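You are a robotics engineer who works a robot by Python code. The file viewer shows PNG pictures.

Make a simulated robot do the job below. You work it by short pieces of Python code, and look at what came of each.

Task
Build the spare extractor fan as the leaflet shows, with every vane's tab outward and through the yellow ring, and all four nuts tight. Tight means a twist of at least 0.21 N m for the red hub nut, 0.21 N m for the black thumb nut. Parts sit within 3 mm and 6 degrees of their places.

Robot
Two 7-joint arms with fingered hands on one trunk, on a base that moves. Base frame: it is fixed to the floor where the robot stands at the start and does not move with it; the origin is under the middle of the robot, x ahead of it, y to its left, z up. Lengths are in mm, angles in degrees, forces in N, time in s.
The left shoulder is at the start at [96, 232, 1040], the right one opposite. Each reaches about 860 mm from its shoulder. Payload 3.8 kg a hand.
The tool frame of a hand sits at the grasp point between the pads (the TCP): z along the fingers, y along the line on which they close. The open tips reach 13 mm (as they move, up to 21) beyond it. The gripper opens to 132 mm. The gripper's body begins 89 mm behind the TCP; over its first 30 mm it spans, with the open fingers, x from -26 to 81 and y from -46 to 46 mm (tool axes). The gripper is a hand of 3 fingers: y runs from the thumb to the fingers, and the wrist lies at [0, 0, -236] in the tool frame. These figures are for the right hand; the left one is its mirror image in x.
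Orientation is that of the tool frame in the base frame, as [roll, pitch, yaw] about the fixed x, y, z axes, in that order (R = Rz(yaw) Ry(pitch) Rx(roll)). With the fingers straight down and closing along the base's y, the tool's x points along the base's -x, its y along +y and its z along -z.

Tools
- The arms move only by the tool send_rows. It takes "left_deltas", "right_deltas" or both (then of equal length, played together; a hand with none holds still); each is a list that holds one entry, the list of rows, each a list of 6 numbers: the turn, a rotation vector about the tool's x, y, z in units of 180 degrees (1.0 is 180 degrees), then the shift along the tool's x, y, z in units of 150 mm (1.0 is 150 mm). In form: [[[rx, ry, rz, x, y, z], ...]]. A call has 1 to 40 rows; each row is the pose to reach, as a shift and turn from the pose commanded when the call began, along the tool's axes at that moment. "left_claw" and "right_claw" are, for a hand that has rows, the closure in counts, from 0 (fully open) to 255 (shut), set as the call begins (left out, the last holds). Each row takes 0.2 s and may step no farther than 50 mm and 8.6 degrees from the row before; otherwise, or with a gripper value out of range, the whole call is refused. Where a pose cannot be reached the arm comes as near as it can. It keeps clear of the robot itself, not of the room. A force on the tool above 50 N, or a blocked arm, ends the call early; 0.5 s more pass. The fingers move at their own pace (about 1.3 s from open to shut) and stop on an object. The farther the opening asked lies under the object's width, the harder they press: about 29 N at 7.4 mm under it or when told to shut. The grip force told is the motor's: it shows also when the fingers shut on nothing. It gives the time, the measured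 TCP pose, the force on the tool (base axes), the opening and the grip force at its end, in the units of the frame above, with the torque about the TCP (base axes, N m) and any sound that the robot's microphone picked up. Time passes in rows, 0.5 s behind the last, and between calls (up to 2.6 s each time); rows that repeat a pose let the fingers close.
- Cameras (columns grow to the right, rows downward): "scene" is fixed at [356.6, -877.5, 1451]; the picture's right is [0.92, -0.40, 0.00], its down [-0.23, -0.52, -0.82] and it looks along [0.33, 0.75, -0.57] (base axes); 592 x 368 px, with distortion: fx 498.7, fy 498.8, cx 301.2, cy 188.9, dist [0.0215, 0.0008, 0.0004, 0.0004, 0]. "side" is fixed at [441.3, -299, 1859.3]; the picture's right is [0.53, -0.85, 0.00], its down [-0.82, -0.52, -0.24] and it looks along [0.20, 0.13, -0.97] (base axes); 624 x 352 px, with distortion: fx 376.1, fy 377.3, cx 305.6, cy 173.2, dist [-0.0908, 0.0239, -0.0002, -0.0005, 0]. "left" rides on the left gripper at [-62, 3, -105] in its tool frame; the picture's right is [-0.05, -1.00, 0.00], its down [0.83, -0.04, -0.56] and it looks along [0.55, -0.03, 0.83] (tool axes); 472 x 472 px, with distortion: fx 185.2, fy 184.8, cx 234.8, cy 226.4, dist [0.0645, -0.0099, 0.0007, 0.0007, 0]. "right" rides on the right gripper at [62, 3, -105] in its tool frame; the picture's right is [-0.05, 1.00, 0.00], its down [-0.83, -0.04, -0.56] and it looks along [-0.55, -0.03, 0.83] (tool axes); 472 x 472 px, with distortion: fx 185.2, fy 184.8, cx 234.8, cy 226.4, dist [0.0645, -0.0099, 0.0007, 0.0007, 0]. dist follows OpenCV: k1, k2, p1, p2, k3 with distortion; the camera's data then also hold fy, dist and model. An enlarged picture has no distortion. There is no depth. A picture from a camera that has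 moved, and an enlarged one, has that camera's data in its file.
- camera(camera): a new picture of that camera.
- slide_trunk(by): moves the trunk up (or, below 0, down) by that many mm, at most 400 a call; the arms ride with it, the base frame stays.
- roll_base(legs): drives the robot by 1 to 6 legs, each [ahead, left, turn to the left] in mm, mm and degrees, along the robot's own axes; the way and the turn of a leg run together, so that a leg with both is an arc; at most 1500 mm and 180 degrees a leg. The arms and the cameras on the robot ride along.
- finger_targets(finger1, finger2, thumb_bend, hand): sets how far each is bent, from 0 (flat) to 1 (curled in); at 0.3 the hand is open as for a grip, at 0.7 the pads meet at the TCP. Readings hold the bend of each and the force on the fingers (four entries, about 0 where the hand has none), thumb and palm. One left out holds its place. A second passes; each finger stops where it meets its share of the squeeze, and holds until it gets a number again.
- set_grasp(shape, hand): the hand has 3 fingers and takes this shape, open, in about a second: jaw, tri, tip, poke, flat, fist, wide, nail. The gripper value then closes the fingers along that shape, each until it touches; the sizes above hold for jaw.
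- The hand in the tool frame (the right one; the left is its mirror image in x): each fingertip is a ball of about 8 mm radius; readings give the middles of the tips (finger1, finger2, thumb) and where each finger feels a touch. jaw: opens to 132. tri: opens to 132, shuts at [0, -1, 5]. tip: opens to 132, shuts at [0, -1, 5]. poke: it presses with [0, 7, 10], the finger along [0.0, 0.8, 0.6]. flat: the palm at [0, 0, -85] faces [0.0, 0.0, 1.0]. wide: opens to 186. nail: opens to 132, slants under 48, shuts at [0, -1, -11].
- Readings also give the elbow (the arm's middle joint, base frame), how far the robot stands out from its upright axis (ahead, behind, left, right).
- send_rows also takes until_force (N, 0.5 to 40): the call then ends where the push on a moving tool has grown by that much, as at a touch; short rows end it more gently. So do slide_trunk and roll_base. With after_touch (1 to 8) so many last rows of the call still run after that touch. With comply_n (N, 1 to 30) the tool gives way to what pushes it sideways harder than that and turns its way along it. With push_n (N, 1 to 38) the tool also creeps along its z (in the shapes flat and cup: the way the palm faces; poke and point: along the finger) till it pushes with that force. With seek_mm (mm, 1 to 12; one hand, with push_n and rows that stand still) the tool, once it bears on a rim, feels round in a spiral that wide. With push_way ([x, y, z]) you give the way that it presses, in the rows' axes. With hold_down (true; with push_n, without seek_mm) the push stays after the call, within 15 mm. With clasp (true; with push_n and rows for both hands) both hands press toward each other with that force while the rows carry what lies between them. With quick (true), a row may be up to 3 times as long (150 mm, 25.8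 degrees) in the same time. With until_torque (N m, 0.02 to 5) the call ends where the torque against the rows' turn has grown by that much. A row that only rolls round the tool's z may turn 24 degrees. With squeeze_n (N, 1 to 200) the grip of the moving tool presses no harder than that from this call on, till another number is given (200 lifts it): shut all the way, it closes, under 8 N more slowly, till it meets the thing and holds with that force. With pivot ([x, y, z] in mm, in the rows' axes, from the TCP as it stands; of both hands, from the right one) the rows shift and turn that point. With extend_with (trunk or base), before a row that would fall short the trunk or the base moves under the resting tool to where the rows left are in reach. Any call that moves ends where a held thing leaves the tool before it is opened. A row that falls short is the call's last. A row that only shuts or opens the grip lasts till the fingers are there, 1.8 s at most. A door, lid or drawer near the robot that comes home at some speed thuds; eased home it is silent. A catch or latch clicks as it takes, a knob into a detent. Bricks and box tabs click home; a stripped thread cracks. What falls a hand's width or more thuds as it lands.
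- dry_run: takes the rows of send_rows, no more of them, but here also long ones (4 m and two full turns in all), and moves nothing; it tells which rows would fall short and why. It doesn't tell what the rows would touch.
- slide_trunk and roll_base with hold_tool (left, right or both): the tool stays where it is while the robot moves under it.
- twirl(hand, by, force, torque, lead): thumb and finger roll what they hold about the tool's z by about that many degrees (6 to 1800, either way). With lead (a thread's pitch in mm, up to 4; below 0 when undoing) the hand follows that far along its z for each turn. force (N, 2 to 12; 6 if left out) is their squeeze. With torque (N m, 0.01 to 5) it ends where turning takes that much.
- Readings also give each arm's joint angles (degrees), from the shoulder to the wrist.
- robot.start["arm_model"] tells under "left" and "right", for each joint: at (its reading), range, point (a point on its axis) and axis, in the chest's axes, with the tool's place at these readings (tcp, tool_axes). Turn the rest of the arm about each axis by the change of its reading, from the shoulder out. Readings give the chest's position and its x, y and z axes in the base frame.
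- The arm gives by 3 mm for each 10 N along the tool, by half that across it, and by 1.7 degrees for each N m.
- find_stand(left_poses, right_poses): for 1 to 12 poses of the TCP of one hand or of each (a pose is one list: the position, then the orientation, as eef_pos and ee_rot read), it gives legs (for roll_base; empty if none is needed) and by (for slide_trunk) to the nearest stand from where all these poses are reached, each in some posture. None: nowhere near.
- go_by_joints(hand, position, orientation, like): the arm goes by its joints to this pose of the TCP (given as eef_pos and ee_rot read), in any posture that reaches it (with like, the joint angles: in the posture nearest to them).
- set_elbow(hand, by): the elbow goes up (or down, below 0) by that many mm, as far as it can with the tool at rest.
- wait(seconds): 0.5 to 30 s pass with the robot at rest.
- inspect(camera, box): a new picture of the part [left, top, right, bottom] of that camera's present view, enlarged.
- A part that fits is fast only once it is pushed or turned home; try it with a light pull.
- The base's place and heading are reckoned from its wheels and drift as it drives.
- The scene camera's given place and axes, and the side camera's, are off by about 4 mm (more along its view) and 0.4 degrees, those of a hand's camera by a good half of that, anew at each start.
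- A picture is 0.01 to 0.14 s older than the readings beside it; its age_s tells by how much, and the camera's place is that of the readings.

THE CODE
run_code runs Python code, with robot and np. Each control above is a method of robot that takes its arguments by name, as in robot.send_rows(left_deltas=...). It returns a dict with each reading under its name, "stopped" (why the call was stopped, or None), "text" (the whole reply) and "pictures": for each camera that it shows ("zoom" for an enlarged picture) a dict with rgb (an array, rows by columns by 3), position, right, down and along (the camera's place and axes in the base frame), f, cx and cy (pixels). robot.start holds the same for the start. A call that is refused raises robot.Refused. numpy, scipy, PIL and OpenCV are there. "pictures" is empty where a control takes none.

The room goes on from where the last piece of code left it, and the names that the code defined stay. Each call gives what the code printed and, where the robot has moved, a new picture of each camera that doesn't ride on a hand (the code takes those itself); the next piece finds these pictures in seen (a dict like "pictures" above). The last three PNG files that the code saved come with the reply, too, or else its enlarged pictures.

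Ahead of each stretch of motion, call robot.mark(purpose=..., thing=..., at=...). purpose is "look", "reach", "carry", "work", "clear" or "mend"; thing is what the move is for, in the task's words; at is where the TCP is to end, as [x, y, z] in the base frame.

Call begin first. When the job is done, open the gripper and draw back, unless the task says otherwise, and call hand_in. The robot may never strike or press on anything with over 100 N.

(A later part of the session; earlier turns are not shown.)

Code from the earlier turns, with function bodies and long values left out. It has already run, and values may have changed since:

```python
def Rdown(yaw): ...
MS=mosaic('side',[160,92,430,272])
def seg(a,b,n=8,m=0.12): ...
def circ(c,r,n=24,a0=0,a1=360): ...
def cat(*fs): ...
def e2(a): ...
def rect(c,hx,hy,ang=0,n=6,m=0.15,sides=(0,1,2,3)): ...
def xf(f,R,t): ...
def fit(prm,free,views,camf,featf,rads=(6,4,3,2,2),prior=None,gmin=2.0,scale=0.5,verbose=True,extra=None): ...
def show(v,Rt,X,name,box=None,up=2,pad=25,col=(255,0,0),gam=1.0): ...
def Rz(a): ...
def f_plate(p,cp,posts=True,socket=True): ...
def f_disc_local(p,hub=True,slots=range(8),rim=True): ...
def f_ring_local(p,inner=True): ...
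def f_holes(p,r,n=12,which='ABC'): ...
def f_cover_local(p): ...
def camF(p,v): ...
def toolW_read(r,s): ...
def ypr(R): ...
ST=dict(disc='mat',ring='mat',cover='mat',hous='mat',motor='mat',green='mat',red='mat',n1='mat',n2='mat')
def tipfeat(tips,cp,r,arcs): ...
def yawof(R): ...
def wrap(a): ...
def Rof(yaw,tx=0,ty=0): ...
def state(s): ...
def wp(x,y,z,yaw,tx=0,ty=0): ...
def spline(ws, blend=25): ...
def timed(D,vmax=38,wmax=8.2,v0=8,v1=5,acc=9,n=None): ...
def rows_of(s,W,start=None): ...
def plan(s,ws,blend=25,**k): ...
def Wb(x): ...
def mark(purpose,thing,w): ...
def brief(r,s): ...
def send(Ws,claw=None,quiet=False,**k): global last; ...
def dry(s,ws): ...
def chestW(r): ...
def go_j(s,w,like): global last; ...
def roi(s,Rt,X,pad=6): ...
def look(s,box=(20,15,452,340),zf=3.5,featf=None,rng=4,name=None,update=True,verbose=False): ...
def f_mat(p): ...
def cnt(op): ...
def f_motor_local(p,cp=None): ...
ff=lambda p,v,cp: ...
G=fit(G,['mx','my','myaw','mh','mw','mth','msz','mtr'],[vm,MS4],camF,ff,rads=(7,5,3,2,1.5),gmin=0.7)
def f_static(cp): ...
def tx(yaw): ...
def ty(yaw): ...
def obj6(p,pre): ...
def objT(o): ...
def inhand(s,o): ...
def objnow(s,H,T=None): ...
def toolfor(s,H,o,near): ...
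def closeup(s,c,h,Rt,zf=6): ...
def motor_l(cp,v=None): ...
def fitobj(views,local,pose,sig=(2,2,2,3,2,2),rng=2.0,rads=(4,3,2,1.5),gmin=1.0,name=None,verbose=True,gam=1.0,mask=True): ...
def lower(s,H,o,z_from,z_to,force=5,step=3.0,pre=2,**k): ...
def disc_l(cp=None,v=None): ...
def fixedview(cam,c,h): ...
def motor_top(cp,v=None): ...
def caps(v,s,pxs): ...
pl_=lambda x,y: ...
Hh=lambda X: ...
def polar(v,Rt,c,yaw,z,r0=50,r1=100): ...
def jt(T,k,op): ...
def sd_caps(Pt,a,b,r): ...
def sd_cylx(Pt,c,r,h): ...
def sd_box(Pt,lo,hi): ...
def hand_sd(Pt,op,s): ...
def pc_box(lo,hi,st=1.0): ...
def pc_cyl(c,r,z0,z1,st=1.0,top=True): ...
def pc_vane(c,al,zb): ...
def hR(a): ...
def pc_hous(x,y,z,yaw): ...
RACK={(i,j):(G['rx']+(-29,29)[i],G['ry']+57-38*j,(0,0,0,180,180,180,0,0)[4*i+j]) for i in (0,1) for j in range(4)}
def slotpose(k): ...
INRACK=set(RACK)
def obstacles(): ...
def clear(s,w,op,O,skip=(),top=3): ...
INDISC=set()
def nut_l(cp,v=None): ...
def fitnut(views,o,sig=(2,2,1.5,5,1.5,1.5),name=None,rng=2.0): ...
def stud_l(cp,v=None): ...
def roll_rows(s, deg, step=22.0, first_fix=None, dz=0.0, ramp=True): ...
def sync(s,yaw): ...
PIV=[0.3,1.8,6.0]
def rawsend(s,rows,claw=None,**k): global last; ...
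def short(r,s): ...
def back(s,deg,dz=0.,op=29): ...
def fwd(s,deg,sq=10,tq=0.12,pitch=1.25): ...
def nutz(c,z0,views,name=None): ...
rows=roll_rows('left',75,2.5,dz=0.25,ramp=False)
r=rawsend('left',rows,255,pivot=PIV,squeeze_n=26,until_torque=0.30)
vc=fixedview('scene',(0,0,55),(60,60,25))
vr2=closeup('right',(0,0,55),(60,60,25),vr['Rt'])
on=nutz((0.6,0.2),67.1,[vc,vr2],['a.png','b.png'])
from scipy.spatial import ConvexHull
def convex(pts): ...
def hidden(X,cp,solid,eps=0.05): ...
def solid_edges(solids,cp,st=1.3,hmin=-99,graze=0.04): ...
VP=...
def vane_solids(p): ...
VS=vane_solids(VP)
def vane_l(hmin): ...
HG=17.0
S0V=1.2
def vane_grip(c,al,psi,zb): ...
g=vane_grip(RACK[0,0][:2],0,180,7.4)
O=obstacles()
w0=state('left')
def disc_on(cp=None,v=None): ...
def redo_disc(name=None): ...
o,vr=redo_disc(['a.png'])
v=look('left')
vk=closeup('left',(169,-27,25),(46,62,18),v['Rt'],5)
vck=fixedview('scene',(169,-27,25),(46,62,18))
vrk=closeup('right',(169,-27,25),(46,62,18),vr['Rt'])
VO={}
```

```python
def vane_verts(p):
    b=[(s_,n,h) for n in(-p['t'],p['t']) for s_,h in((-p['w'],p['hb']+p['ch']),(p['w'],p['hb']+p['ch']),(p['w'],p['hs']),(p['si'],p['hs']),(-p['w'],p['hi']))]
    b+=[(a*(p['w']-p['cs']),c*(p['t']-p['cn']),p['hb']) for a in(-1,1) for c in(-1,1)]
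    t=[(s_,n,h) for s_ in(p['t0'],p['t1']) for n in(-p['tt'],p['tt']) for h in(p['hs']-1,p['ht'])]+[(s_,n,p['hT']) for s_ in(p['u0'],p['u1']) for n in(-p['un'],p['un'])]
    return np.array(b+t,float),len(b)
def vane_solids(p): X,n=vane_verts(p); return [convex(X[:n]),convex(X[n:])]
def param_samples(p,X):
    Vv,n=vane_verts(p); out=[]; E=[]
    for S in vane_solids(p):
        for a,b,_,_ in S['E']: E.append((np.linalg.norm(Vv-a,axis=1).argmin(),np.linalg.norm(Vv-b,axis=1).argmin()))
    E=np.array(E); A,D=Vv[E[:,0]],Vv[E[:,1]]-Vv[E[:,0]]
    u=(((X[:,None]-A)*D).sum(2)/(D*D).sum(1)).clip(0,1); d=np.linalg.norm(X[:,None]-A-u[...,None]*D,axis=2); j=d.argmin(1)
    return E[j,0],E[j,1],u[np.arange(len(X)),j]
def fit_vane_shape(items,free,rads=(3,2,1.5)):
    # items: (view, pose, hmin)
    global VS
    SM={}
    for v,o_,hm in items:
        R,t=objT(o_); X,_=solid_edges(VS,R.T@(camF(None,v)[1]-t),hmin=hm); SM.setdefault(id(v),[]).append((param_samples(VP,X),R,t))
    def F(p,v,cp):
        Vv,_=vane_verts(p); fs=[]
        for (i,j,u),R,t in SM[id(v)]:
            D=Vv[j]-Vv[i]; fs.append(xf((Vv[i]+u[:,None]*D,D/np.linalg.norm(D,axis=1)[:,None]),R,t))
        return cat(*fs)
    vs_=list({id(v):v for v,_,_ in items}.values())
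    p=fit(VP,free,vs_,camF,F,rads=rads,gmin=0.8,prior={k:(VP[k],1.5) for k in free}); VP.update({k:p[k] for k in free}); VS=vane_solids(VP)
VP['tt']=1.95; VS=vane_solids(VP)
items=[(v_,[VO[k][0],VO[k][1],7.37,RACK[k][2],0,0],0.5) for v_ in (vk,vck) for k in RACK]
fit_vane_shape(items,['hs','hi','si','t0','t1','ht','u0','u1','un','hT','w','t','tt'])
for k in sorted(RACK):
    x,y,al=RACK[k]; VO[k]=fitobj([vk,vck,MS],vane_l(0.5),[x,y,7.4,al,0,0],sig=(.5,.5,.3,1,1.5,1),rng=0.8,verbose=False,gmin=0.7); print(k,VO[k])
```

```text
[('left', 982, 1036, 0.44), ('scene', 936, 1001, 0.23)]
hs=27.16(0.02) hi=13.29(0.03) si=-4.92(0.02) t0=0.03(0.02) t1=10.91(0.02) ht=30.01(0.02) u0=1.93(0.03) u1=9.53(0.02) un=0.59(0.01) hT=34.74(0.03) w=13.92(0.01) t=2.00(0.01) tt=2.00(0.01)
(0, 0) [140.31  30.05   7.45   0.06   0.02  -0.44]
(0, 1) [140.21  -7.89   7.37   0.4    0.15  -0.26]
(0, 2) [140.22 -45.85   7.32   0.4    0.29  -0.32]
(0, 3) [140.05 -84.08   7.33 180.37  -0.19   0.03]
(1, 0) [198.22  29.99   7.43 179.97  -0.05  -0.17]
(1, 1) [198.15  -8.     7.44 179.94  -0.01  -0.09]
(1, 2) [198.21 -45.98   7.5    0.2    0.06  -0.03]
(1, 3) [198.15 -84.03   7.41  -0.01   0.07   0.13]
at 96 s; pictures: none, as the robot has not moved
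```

```python
def pick_vane(k,psi,sq=14,name=None):
    global Hv,v,vk
    al=RACK[k][2]; g=vane_grip(VO[k][:2],al,psi,7.4)
    send({'left':plan('left',[np.r_[g[:2],state('left')[2]-8,g[3:]],g],blend=4,vmax=11,v0=3,v1=2.5,acc=3.5)},quiet=True)
    send({'left':np.array([state('left')])},claw={'left':255},squeeze_n=sq)
    INRACK.discard(k)
    v=look('left',rng=2); vk=closeup('left',(VO[k][0],VO[k][1],25),(18,14,20),v['Rt']); vck=fixedview('scene',(VO[k][0],VO[k][1],25),(18,14,20))
    o=fitobj([vk,vck],vane_l(0.5),VO[k],sig=(.5,.6,.4,1.5,2,1),rng=0.8,gmin=0.7,name=name,gam=0.7); Hv=inhand('left',o); print('vane',o,'in hand',Hv[1]); return o
o=pick_vane((0,0),180,name=['a.png','b.png'])
```

```text
[98.1] left read [142.36  29.7   29.05] yaw 179.9 F [ 0.21  1.19 -0.3 ] T [ 0.01 -0.01  0.  ] open 1.8 grip 13.5 ff [5.5, 6.7, 0.0, 0.1, 11.6, 0.1] q [127.0, 45.3, -78.2, 86.4, -79.4, 91.6, -21.2] tips [[-11.5, 7.7, 4.2], [12.0, 7.2, 5.1], [0.4, -8.2, 2.8]] trunk 163.0 stopped None
   >> left joints allow a turn about the tool's z of: [150.0, -220.0]
left seen [141.75  30.22  29.46 179.94   0.13  -0.15] d_cmd [ 0.24 -0.23  0.36 -0.06  0.13 -0.15] d_read [-0.61  0.53  0.42] n=323 inl=0.49 sd=[0.02 0.01 0.01 0.05 0.04 0.05]
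[('left', 97, 99, 0.54), ('scene', 47, 63, 0.29)]
ox=140.46(0.09) oy=29.71(0.04) oz=8.17(0.07) oyaw=0.54(0.10) otx=0.19(0.07) oty=-0.84(0.16)
vane [140.46  29.71   8.17   0.54   0.19  -0.84] in hand [ 1.34 -0.56 21.29]
at 98 s; pictures: scene, side, a.png, b.png
```

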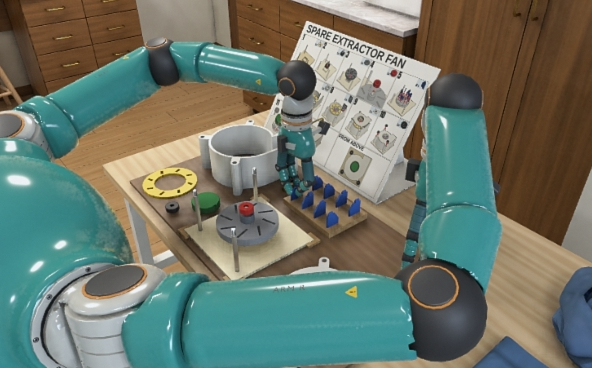

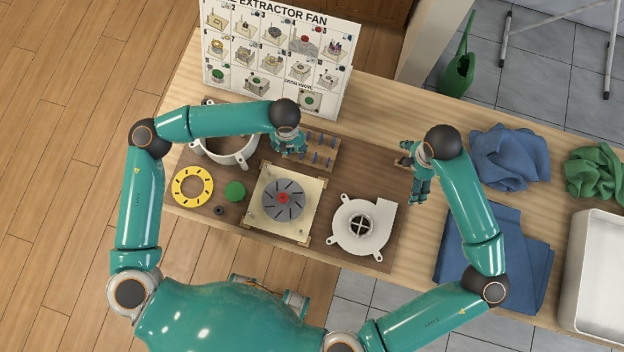

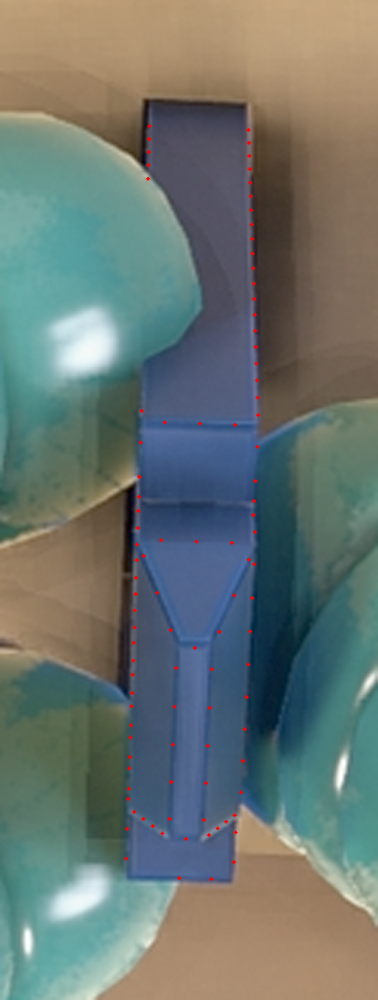

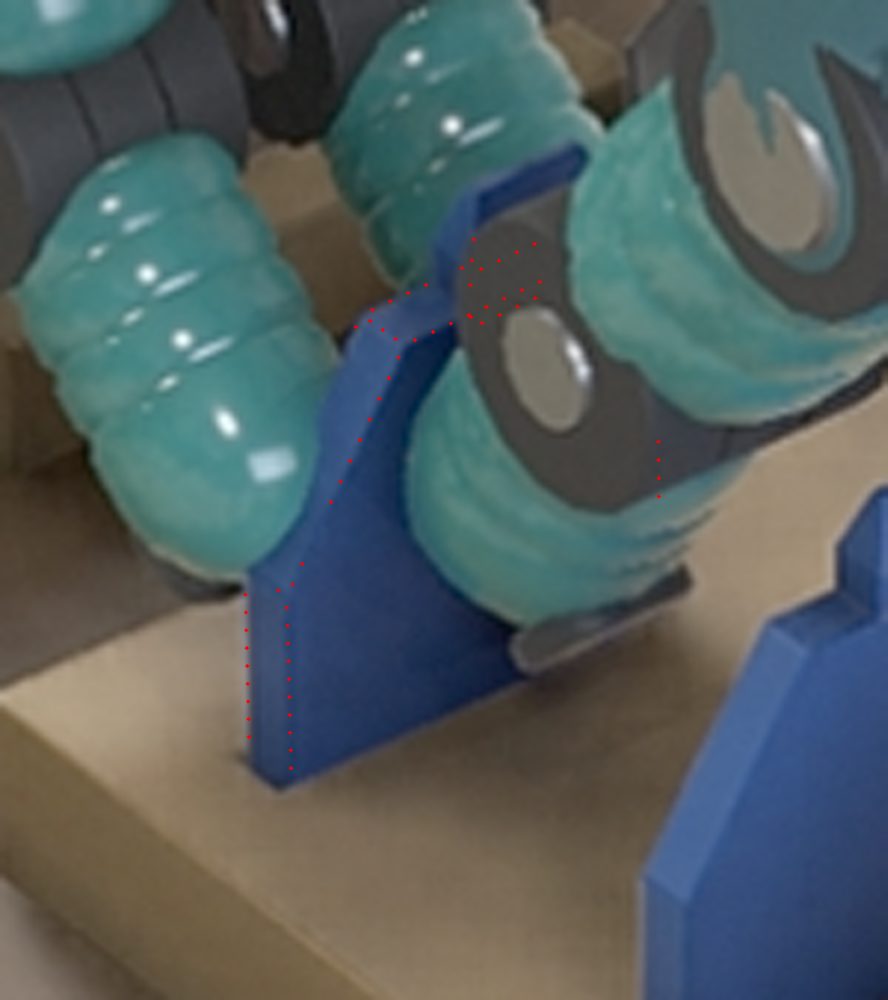

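```python
def carry_vane(k,psi,zo=53.5,name=None,fitshape=False):
    global Hv,v,vk,vck,vrk,vr
    c,al=slotpose(k); w0=state('left'); wt=toolfor('left',Hv,[c[0],c[1],zo,al,0,0],psi); wt[4:]=0; wt[:3]=np.r_[c[:2],zo]-Rdown(wt[3])@Hv[1]
    mark('carry','vane',wt-[0,0,17,0,0,0])
    zc=114 if (INDISC or True) else 100
    send({'left':plan('left',[np.r_[w0[:2],w0[2]+20,w0[3:]],np.r_[w0[:2],zc,w0[3:]],np.r_[wt[:2],zc,wt[3:]],wt],blend=[1,38,22],v0=3.5,v1=3,acc=9)},quiet=True)
    return measure_vane(name)
def measure_vane(name=None,hmin=-99):
    global Hv,v,vk,vck,vrk,vr
    v=look('left',rng=3); o=objnow('left',Hv); c=o[:3]+[0,0,10]
    vk=closeup('left',c,(17,17,26),v['Rt']); vck=fixedview('scene',c,(17,17,26)); vr=look2('right'); vrk=closeup('right',c,(17,17,26),vr['Rt'])
    o=fitobj([vk,vck,vrk],vane_l(hmin),o,sig=(.6,.6,.6,1.5,1.5,1.5),rng=0.8,gmin=0.7,name=name,gam=0.7); Hv=inhand('left',o); print('vane',o,'in hand',Hv[1],ypr(Hv[0]@Rdown(0))); return o
def look2(s): return look(s,box=(110,130,370,370),zf=4,rng=1.5)
def f_static(cp):
    p=G; fs=[f_plate(p,cp,posts=ST['hous']=='mat',socket=False),rect([p['rx'],p['ry'],p['rz']],p['rhx'],p['rhy'],p['ryaw'],14,0.06),f_mat(p)]
    if ST['disc']=='on': fs.append(xf(f_disc_local(p,hub=False,slots=[k for k in range(8) if k not in INDISC]),Rz(p['dyaw']),[p['dx'],p['dy'],p['dz']]))
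    if ST['ring'] in('mat','on'): fs.append(xf(f_ring_local(p),Rz(p['yyaw']),[p['yx'],p['yy'],p['yz']]))
    if ST['cover'] in('mat','on'): fs.append(xf(f_cover_local(p),Rz(p['cyaw']),[p['cx'],p['cy'],p['cz']]))
    if ST['hous']=='mat': fs.append(xf(f_holes(p,p['hhr'],12),Rz(p['hyaw']),[p['hx'],p['hy'],p['hz']]))
    if ST['green']=='mat': fs.append(circ([p['gx'],p['gy'],p['gz']],p['gR'],20))
    for n in ('red','n1','n2'):
        if ST[n] in('mat','on'): fs.append(circ([p[n+'x'],p[n+'y'],p[n+'z']],p['nhr'],12))
    for k in INRACK: R,t=objT(VO[k]); fs.append(xf(solid_edges(VS,R.T@(cp-t),st=5,hmin=1),R,t))
    return cat(*fs)
o=carry_vane(7,108.5,name=['a.png','b.png','c.png'])
```

```text
left seen [ 29.45 -31.22  75.02 108.13  -0.16   0.19] d_cmd [-0.43 -0.4   0.23  0.23 -0.16  0.19] d_read [-1.11 -0.37  1.67] n=554 inl=0.65 sd=[0.01 0.01 0.01 0.06 0.03 0.03]
right seen [ 149.99 -291.31  102.22  296.76    0.32    0.01] d_cmd [ 0.01 -0.09 -0.07  0.03 -0.01  0.05] d_read [ 0.19 -0.15  0.07] n=627 inl=0.75 sd=[0.01 0.02 0.01 0.08 0.06 0.07]
[('left', 73, 84, 0.38), ('scene', 110, 157, 0.32), ('right', 103, 114, 0.54)]
ox=27.61(0.02) oy=-30.32(0.03) oz=53.36(0.04) oyaw=-70.66(0.09) otx=-1.34(0.08) oty=1.54(0.04)
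vane [ 27.61 -30.32  53.36 -70.66  -1.34   1.54] in hand [ 1.46 -1.38 21.67] [ -1.65   0.71 178.77]
at 102 s; pictures: scene, side, a.png, b.png, c.png
```

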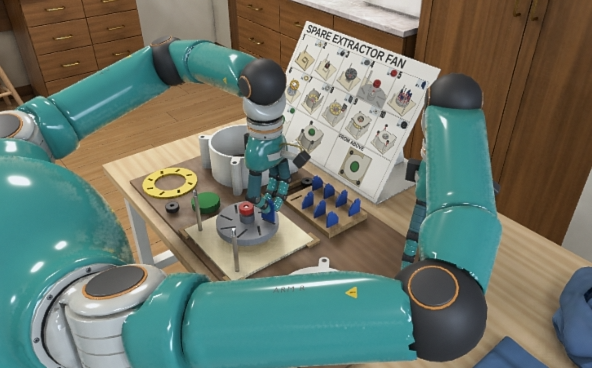

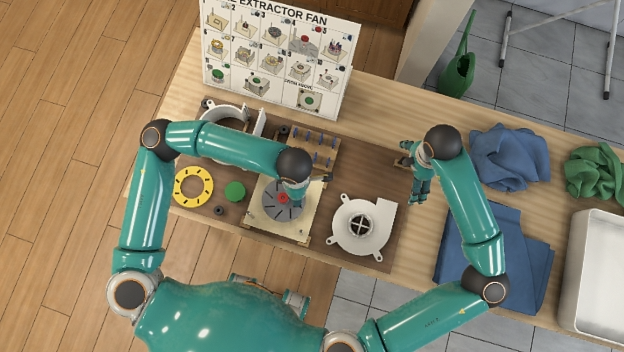

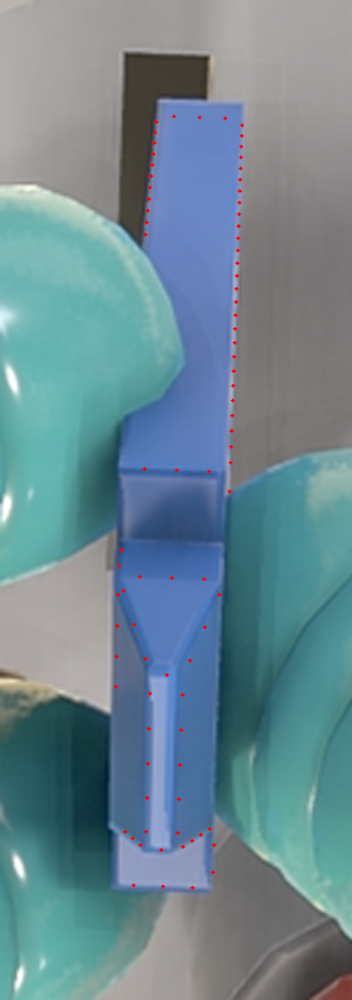

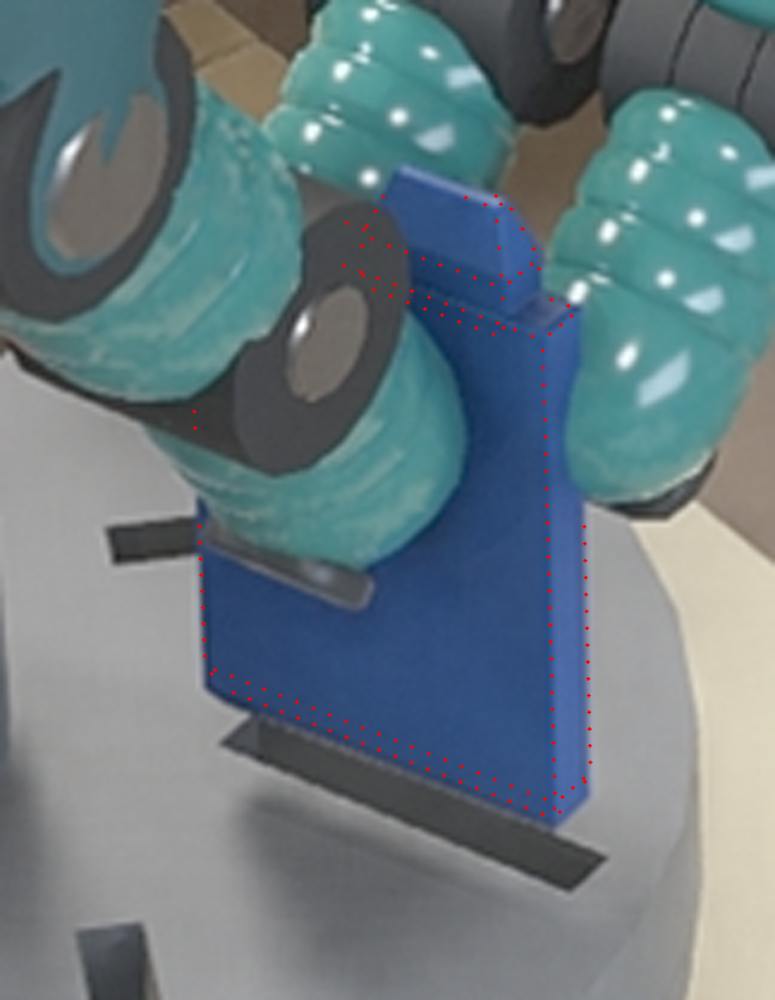

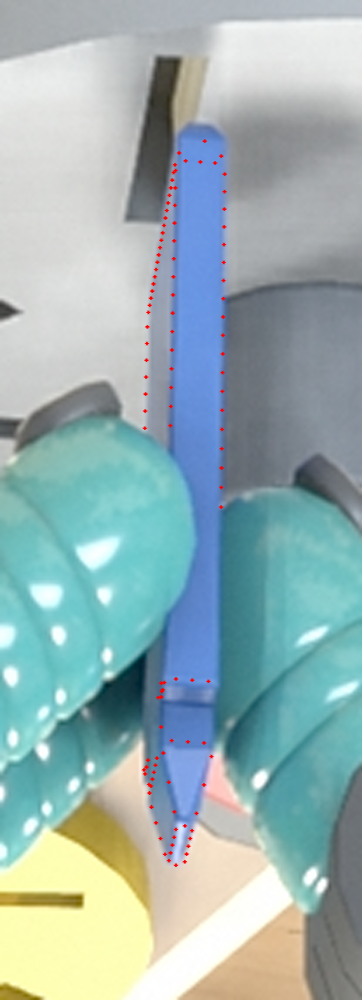

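```python
VP.update(hb=-12.85,ch=1.5,cs=1.,cn=1.); VS=vane_solids(VP)
o=fitobj([vk,vck,vrk],vane_l(-99),o,sig=(.6,.6,.6,1.5,1.5,1.5),rng=0.8,gmin=0.7)
fit_vane_shape([(v_,o,-99) for v_ in (vk,vck,vrk)],['hb','ch','cn'])
o=fitobj([vk,vck,vrk],vane_l(-99),o,sig=(.6,.6,.6,1.5,1.5,1.5),rng=0.8,gmin=0.7,name=['a.png','b.png','c.png'],gam=0.7); Hv=inhand('left',o); print(o,Hv[1],slotpose(7))
```

```text
[('left', 73, 85, 0.44), ('scene', 140, 155, 0.23), ('right', 116, 123, 0.25)]
ox=27.56(0.02) oy=-30.37(0.03) oz=53.78(0.03) oyaw=-70.37(0.07) otx=-1.12(0.05) oty=1.70(0.04)
[('left', 123, 135, 0.54), ('scene', 173, 205, 0.21), ('right', 165, 182, 0.28)]
hb=-12.81(0.12) ch=1.49(0.13) cn=0.80(0.14)
[('left', 74, 85, 0.43), ('scene', 140, 155, 0.19), ('right', 116, 123, 0.25)]
ox=27.56(0.02) oy=-30.37(0.03) oz=53.80(0.03) oyaw=-70.38(0.07) otx=-1.11(0.05) oty=1.69(0.04)
[ 27.56 -30.37  53.8  -70.38  -1.11   1.69] [ 1.43 -1.45 21.23] (array([ 28.94, -29.71,   0.  ]), np.float64(288.4956341910934))
at 102 s; pictures: a.png, b.png, c.png
```

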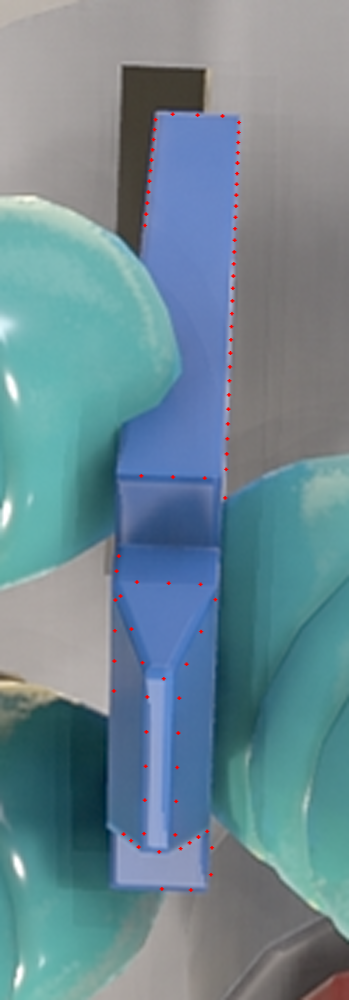

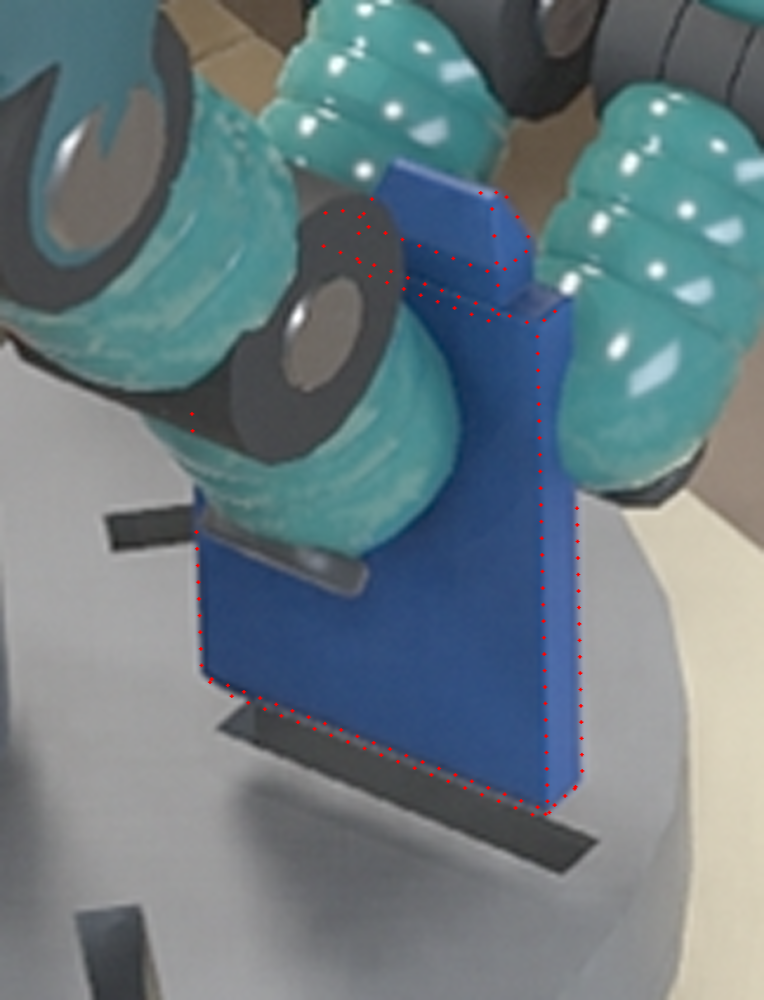

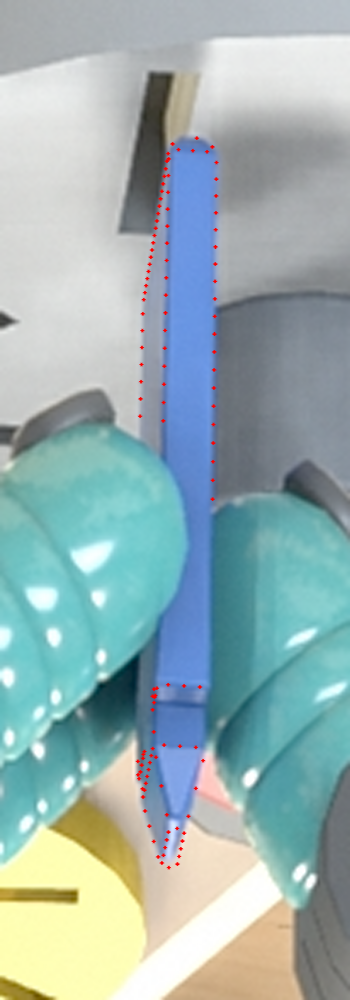

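```python
def insert_vane(k,z_to=35.5,force=4,name=None):
    c,al=slotpose(k); lower('left',Hv,[c[0],c[1],0,al,0,0],51.3,z_to,force=force,step=2.3)
    return measure_vane(name,hmin=2.5)
o=insert_vane(7,name=['a.png','b.png','c.png']); print(slotpose(7))
```

```text
[104.2] left read [ 30.16 -30.85  59.55] yaw 106.8 F [ 0.14 -0.24  0.2 ] T [-0.02 -0.   -0.02] open 1.9 grip 14.1 ff [6.1, 6.9, 0.0, 0.0, 12.8, 0.1] q [129.5, 39.6, -70.4, 103.0, -77.9, 96.3, -70.3] tips [[-11.5, 7.7, 4.2], [12.0, 7.2, 5.1], [0.4, -8.2, 2.8]] trunk 163.0 stopped stopped in row 9 (left hand): the force on the tool changed by as much as was asked; the commanded pose now lies on the row's line, as far along as the tool got
   >> left joints allow a turn about the tool's z of: [100.0, -260.0] | stopped in row 9 (left hand): the force on the tool changed by as much as was asked; the commanded pose now lies on the row's line, as far along as the tool got
left seen [ 30.31 -31.34  60.26 106.89   0.82  -1.32] d_cmd [ 0.16 -0.5   0.72  0.07  0.1   0.02] d_read [ 0.16 -0.5   0.72] n=507 inl=0.64 sd=[0.01 0.01 0.01 0.05 0.03 0.03]
right seen [ 149.96 -291.3   102.26  296.76    0.33    0.02] d_cmd [-0.03  0.02  0.04 -0.    0.01  0.01] d_read [ 0.17 -0.14  0.12] n=624 inl=0.71 sd=[0.01 0.02 0.01 0.08 0.06 0.07]
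[('left', 54, 62, 0.35), ('scene', 70, 80, 0.21), ('right', 54, 63, 0.5)]
ox=28.76(0.05) oy=-30.33(0.06) oz=39.24(0.05) oyaw=-71.20(0.13) otx=-0.57(0.14) oty=1.32(0.07)
vane [ 28.76 -30.33  39.24 -71.2   -0.57   1.32] in hand [ 1.27 -1.74 21.  ] [ -2.93   0.56 178.07]
(array([ 28.94, -29.71,   0.  ]), np.float64(288.4956341910934))
at 104 s; pictures: scene, side, a.png, b.png, c.png
```

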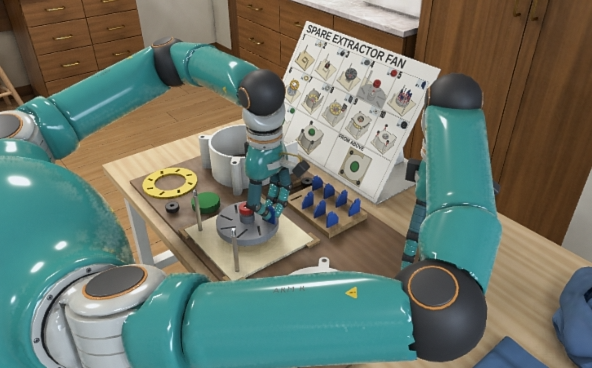

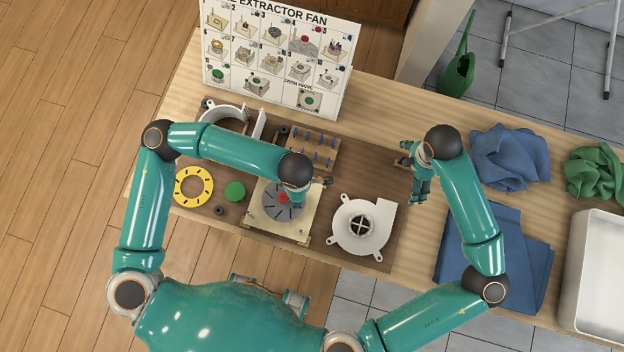

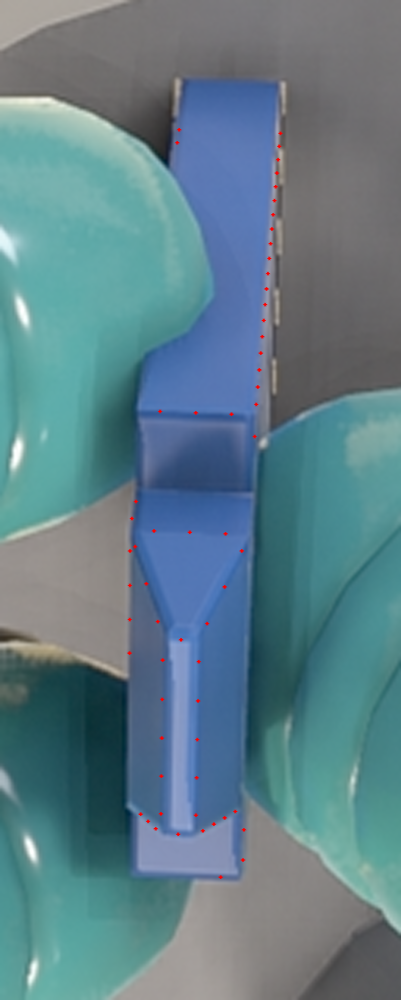

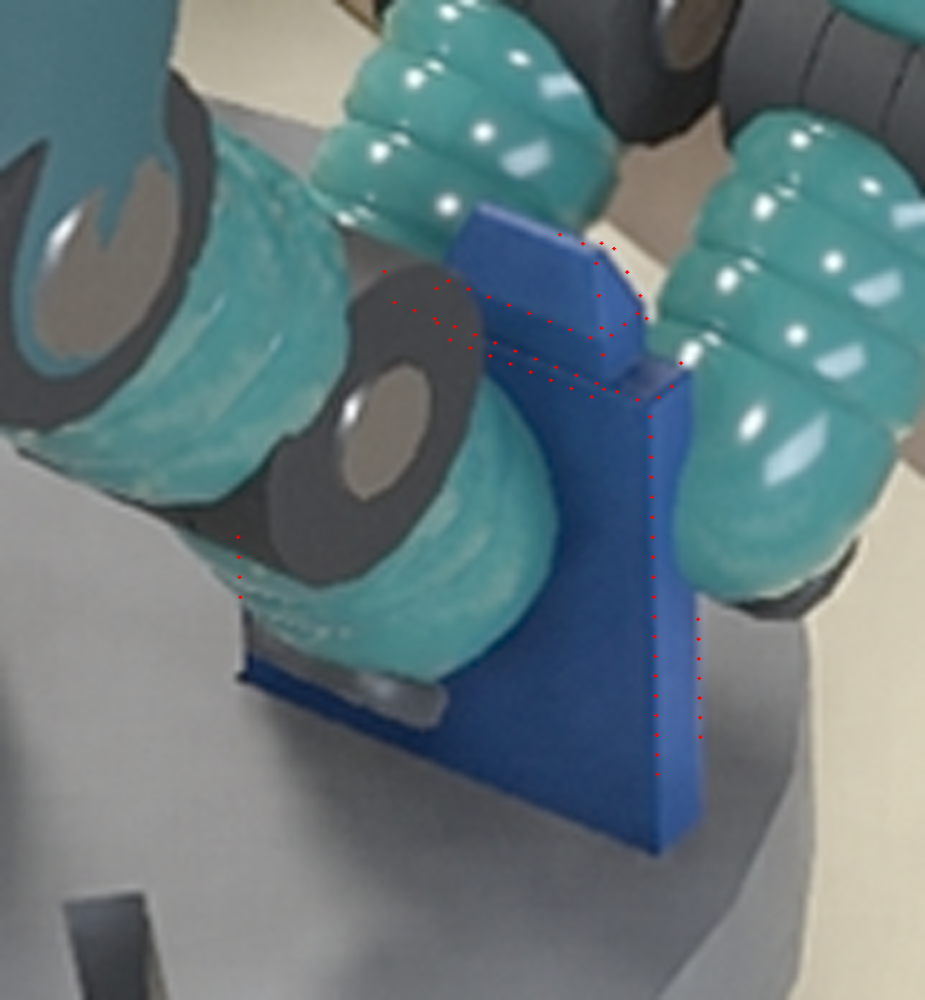

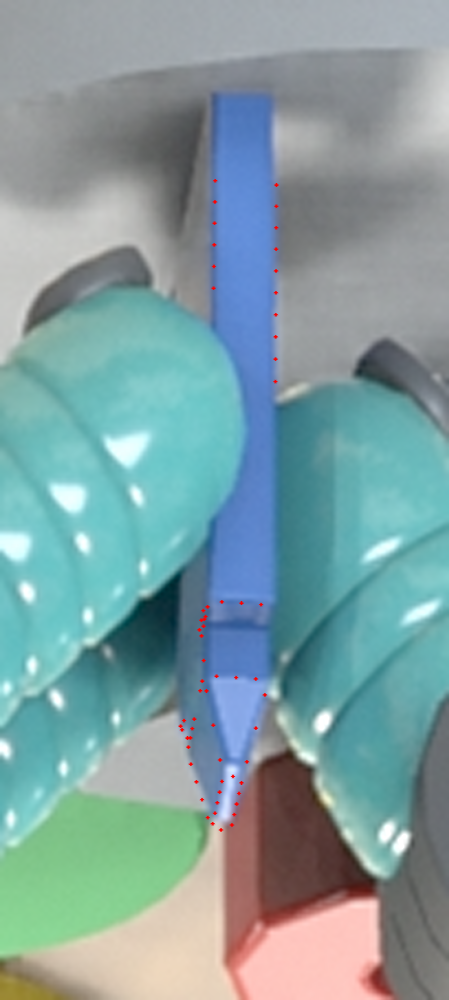

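```python
DV={}
def next_vane(kdone,knext,psi,op=9.5,side=0.0):
    global v
    w0=state('left'); g=vane_grip(VO[knext][:2],RACK[knext][2],psi,7.4); mark('reach','vane',g)
    w1=w0.copy(); w1[:3]+=side*ty(w0[3])
    W=np.vstack([[w1],plan('left',[np.r_[w1[:2],w1[2]+18,w1[3:]],np.r_[w1[:2],104,w1[3],0,0],np.r_[g[:2],98,psi,0,0],np.r_[g[:2],61,psi,0,0]],blend=[1,14,30],v0=4,v1=3,acc=9)])
    send({'left':W},claw={'left':cnt(op)},quiet=True); INDISC.add(kdone)
    v=look('left',rng=3)
def check_vanes(name=None):
    vr_=look2('right'); vs_=[fixedview('scene',(0,0,52),(60,60,22)),fixedview('side',(0,0,52),(60,60,22)),closeup('right',(0,0,52),(60,60,22),vr_['Rt'])]
    od=fitobj(vs_,lambda cp,v:f_disc_local(G,hub=False),[G['dx'],G['dy'],G['dz'],G['dyaw'],0,0],sig=(.5,.5,.3,1,.3,.3),rng=0,rads=(2,1.5),verbose=False); G.update(dx=od[0],dy=od[1],dyaw=od[3]); print('disc',od)
    for k in sorted(INDISC):
        c,al=slotpose(k); DV[k]=fitobj(vs_,vane_l(0),[c[0],c[1],38.8,al,0,0],sig=(.4,.4,1.2,1,2,2),rng=0.8,gmin=0.7,verbose=False); print(k,DV[k],'d',DV[k][:2]-c[:2],round(wrap(DV[k][3]-al),1))
    if name:
        for v_,n in zip(vs_,name):
            if n: show(v_,v_['Rt'],np.concatenate([xf(solid_edges(VS,objT(o_)[0].T@(v_['Rt'][1]-o_[:3]),st=3,hmin=0),*objT(o_))[0] for o_ in DV.values()]),n,box=[0,0,3000,3000],up=None,gam=0.8)
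next_vane(7,(0,1),180)
check_vanes(['a.png'])
```

```text
left seen [141.13  -7.43  60.93 179.87  -0.09  -0.31] d_cmd [-0.28  0.07 -0.07 -0.13 -0.09 -0.31] d_read [-0.49  0.83 -0.11] n=690 inl=0.64 sd=[0.01 0.01 0.01 0.03 0.02 0.03]
right seen [ 150.13 -291.36  101.49  296.77    0.31    0.02] d_cmd [ 0.17 -0.06 -0.77  0.01 -0.02 -0.01] d_read [-1.53  0.19  0.85] n=650 inl=0.72 sd=[0.01 0.02 0.01 0.08 0.06 0.07]
disc [ 0.6   0.   36.29 -1.46 -0.04 -0.02]
7 [ 28.72 -30.11  39.39 288.62   0.05   0.1 ] d [-0.15 -0.36] 0.1
at 108 s; pictures: scene, side, a.png
```

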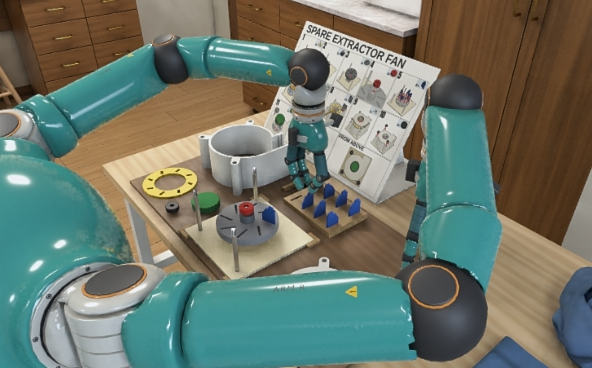

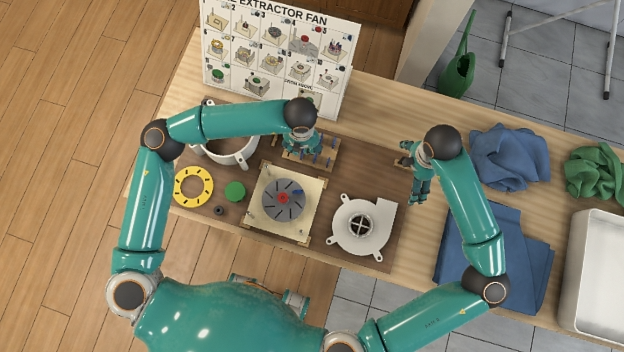

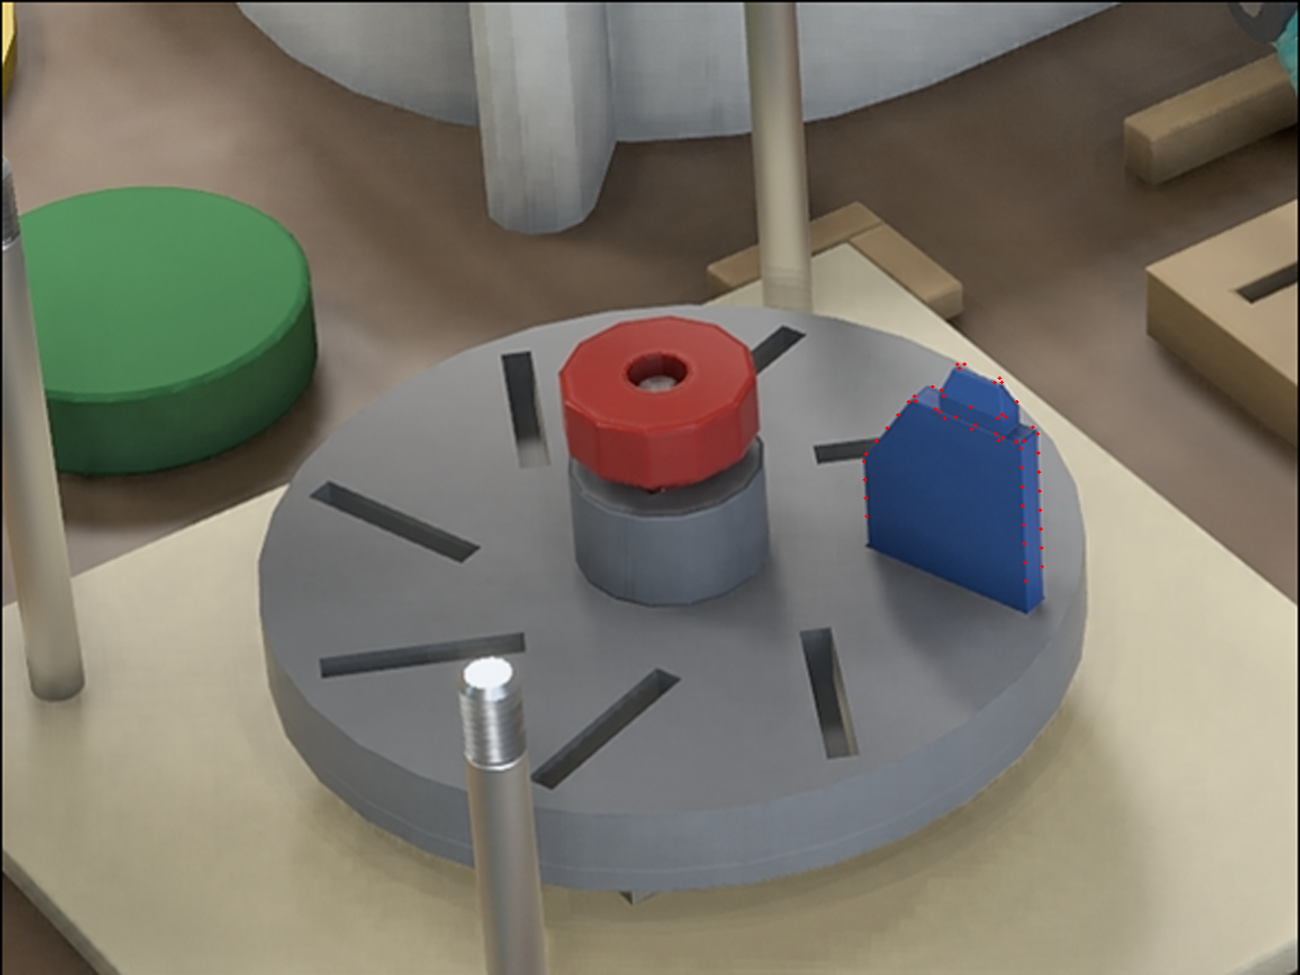

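```python
def disc_obst():
    O={'post'+a:pc_cyl((G[a+'x'],G[a+'y']),4,60,94.4) for a in 'ABC'}; O['hub']=pc_cyl((G['dx'],G['dy']),14,36,67.3)
    for k in INDISC: O['dv%d'%k]=pc_vane(*slotpose(k),39.3)
    return O
def report_clear(k):
    c,al=slotpose(k); O=disc_obst()
    for zo in (39.3,41.3,43.3):
        w=toolfor('left',Hv,[c[0],c[1],zo,al,0,0],state('left')[3]); w2=w.copy(); w2[:3]+=1.0*ty(w[3])
        print(zo,clear('left',w,1,O,top=2),clear('left',w,8.5,O,top=2),clear('left',w2,8.5,O,top=2))
o=pick_vane((0,1),180)
o=carry_vane(0,153.5,zo=53.5,name=['a.png','b.png']); print(slotpose(0)); report_clear(0)
```

```text
[110.6] left read [141.3   -6.72  28.05] yaw 179.7 F [ 0.1  -0.03  0.6 ] T [-0.01  0.    0.05] open 0.1 grip 13.9 ff [5.4, 5.3, 0.0, 0.0, 10.5, 0.0] q [127.8, 39.1, -78.0, 81.3, -79.8, 92.0, -20.1] tips [[-12.0, 7.7, 5.2], [12.0, 7.5, 4.6], [0.4, -8.7, 4.5]] trunk 163.0 stopped None
   >> left joints allow a turn about the tool's z of: [150.0, -220.0]
left seen [141.93  -6.74  29.43 179.86   0.23   0.02] d_cmd [ 0.52  0.75  0.33 -0.14  0.23  0.02] d_read [ 0.63 -0.02  1.39] n=516 inl=0.54 sd=[0.01 0.01 0.01 0.02 0.02 0.02]
[('left', 98, 99, 0.2), ('scene', 54, 66, 0.48)]
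ox=139.76(0.09) oy=-8.35(0.03) oz=7.84(0.05) oyaw=-0.27(0.09) otx=-2.18(0.05) oty=1.13(0.16)
vane [139.76  -8.35   7.84  -0.27  -2.18   1.13] in hand [ 2.15 -1.69 21.58]
left seen [ 44.27  -1.27  74.39 153.91  -0.26   0.28] d_cmd [-0.05 -0.79 -0.69  0.26 -0.26  0.28] d_read [-1.3   0.33  0.15] n=330 inl=0.58 sd=[0.02 0.01 0.01 0.07 0.03 0.04]
right seen [ 150.08 -291.35  101.51  296.76    0.3     0.01] d_cmd [-0.05  0.    0.02 -0.01 -0.01 -0.  ] d_read [-1.48  0.17  0.86] n=590 inl=0.72 sd=[0.01 0.02 0.01 0.08 0.06 0.07]
[('left', 99, 105, 0.6), ('scene', 139, 174, 0.44), ('right', 138, 166, 0.36)]
ox=42.09(0.02) oy=-2.10(0.03) oz=53.55(0.02) oyaw=-27.24(0.10) otx=-3.35(0.04) oty=1.58(0.05)
vane [ 42.09  -2.1   53.55 -27.24  -3.35   1.58] in hand [ 1.54 -1.57 20.86] [  -3.34    0.19 -178.86]
(array([41.63, -1.04,  0.  ]), np.float64(333.5169402254116))
39.3 [(-1.7, 'dv7', 'th_dip'), (14.9, 'hub', 'th_dip')] [(-3.7, 'dv7', 'th_dip'), (14.9, 'hub', 'th_dip')] [(-2.9, 'dv7', 'th_dip'), (14.9, 'hub', 'th_dip')]
41.3 [(-0.5, 'dv7', 'th_dip'), (14.9, 'hub', 'th_dip')] [(-2.5, 'dv7', 'th_dip'), (15.0, 'hub', 'th_dip')] [(-1.7, 'dv7', 'th_dip'), (15.0, 'hub', 'th_dip')]
43.3 [(0.8, 'dv7', 'th_dip'), (15.0, 'hub', 'th_dip')] [(-1.6, 'dv7', 'th_dip'), (15.3, 'hub', 'th_dip')] [(-0.7, 'dv7', 'th_dip'), (15.2, 'hub', 'th_dip')]
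at 113 s; pictures: scene, side, a.png, b.png
```

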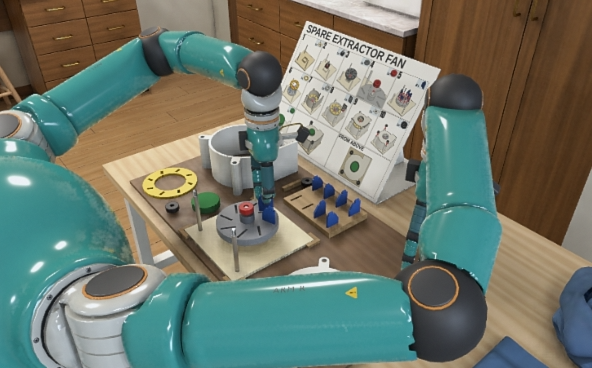

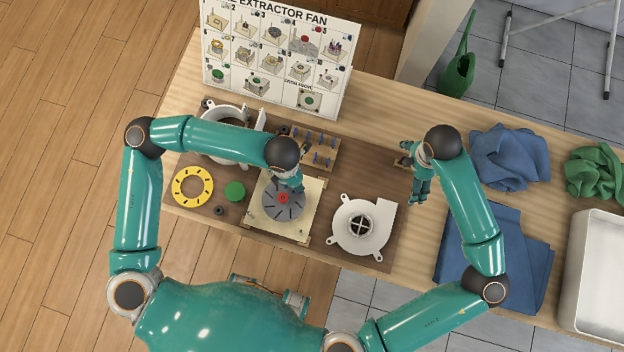

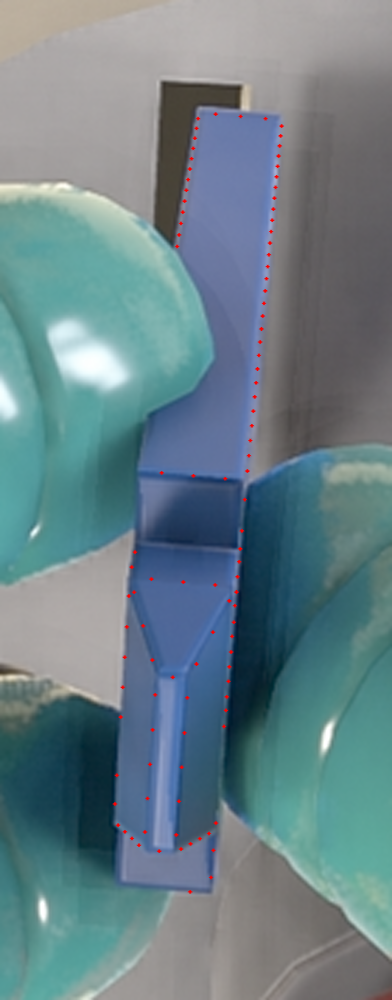

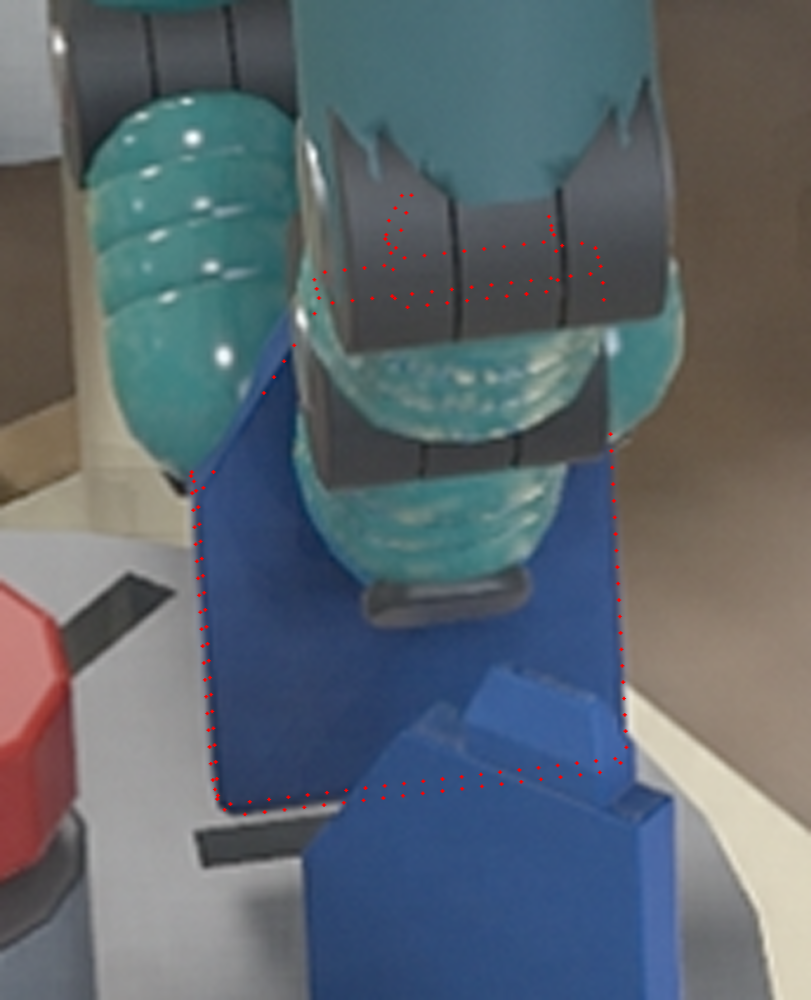

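```python
def insert_vane(k,z_to=42.3,force=3.5,keep=3.0,name=None):
    c,al=slotpose(k); psi=state('left')[3]
    # the vane's roll about its length if the hand stays upright
    Rv=Rdown(psi)@Hv[0]; roll=np.degrees(np.arcsin(-(Rv[:,2]@e2(al+90)))); roll=float(np.clip(roll,-keep,keep))
    tv=e2(al)*roll; Ro=objT([0,0,0,al,tv[0],tv[1]])[0]; W=[]
    zs=np.linspace(51.3,z_to,int(np.ceil((51.3-z_to)/2.2))+1)
    for z in zs:
        d=max(G['dz']-(z+VP['hb']),0); ref=Ro@np.array([0,0,VP['hb']+d/2]); W.append(toolfor('left',Hv,[c[0]-ref[0],c[1]-ref[1],z,al,tv[0],tv[1]],psi))
    O=disc_obst(); w2=W[-1].copy(); w2[:3]+=1.0*ty(psi); print('roll',round(roll,1),W[-1],clear('left',W[-1],1,O,top=2),clear('left',w2,8.5,O,top=2))
    send({'left':np.vstack([(state('left')+W[0])/2,W])},until_force=force)
    o=measure_vane(name,hmin=0); print('slot',c,al); return o
o=insert_vane(0,name=['a.png','b.png','c.png'])
```

```text
roll -3.0 [ 43.95   0.01  63.16 154.66   0.41   0.08] [(2.9, 'dv7', 'th_dip'), (15.0, 'hub', 'th_dip')] [(1.5, 'dv7', 'th_dip'), (14.1, 'postA', 'fa_pip')]
[114.9] left read [44.14  0.84 63.85] yaw 154.4 F [-1.38 -0.15  0.7 ] T [-0.05  0.   -0.02] open 0.1 grip 14.0 ff [7.1, 6.9, 0.0, 0.0, 14.3, 0.0] q [130.0, 45.5, -72.6, 104.0, -75.3, 94.5, -27.7] tips [[-12.0, 7.7, 5.2], [11.6, 8.1, 5.4], [0.1, -8.5, 3.8]] trunk 163.0 stopped None
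   >> left joints allow a turn about the tool's z of: [140.0, -220.0]
left seen [ 44.27   0.52  63.35 154.45   0.37  -0.21] d_cmd [ 0.32  0.51  0.19 -0.22 -0.05 -0.29] d_read [ 0.13 -0.32 -0.49] n=329 inl=0.54 sd=[0.02 0.01 0.01 0.06 0.03 0.04]
right seen [ 150.13 -291.38  101.51  296.77    0.31    0.04] d_cmd [ 0.05 -0.03  0.    0.01  0.01  0.03] d_read [-1.43  0.14  0.86] n=581 inl=0.71 sd=[0.01 0.02 0.01 0.08 0.06 0.07]
[('left', 74, 83, 0.43), ('scene', 78, 101, 0.6), ('right', 78, 96, 0.6)]
ox=42.01(0.04) oy=-0.70(0.04) oz=42.71(0.04) oyaw=-26.47(0.13) otx=-4.19(0.08) oty=1.96(0.08)
vane [ 42.01  -0.7   42.71 -26.47  -4.19   1.96] in hand [ 1.52 -2.23 20.63] [  -5.05    0.01 -179.09]
slot [41.63 -1.04  0.  ] 333.5169402254116
at 115 s; pictures: scene, side, a.png, b.png, c.png
```

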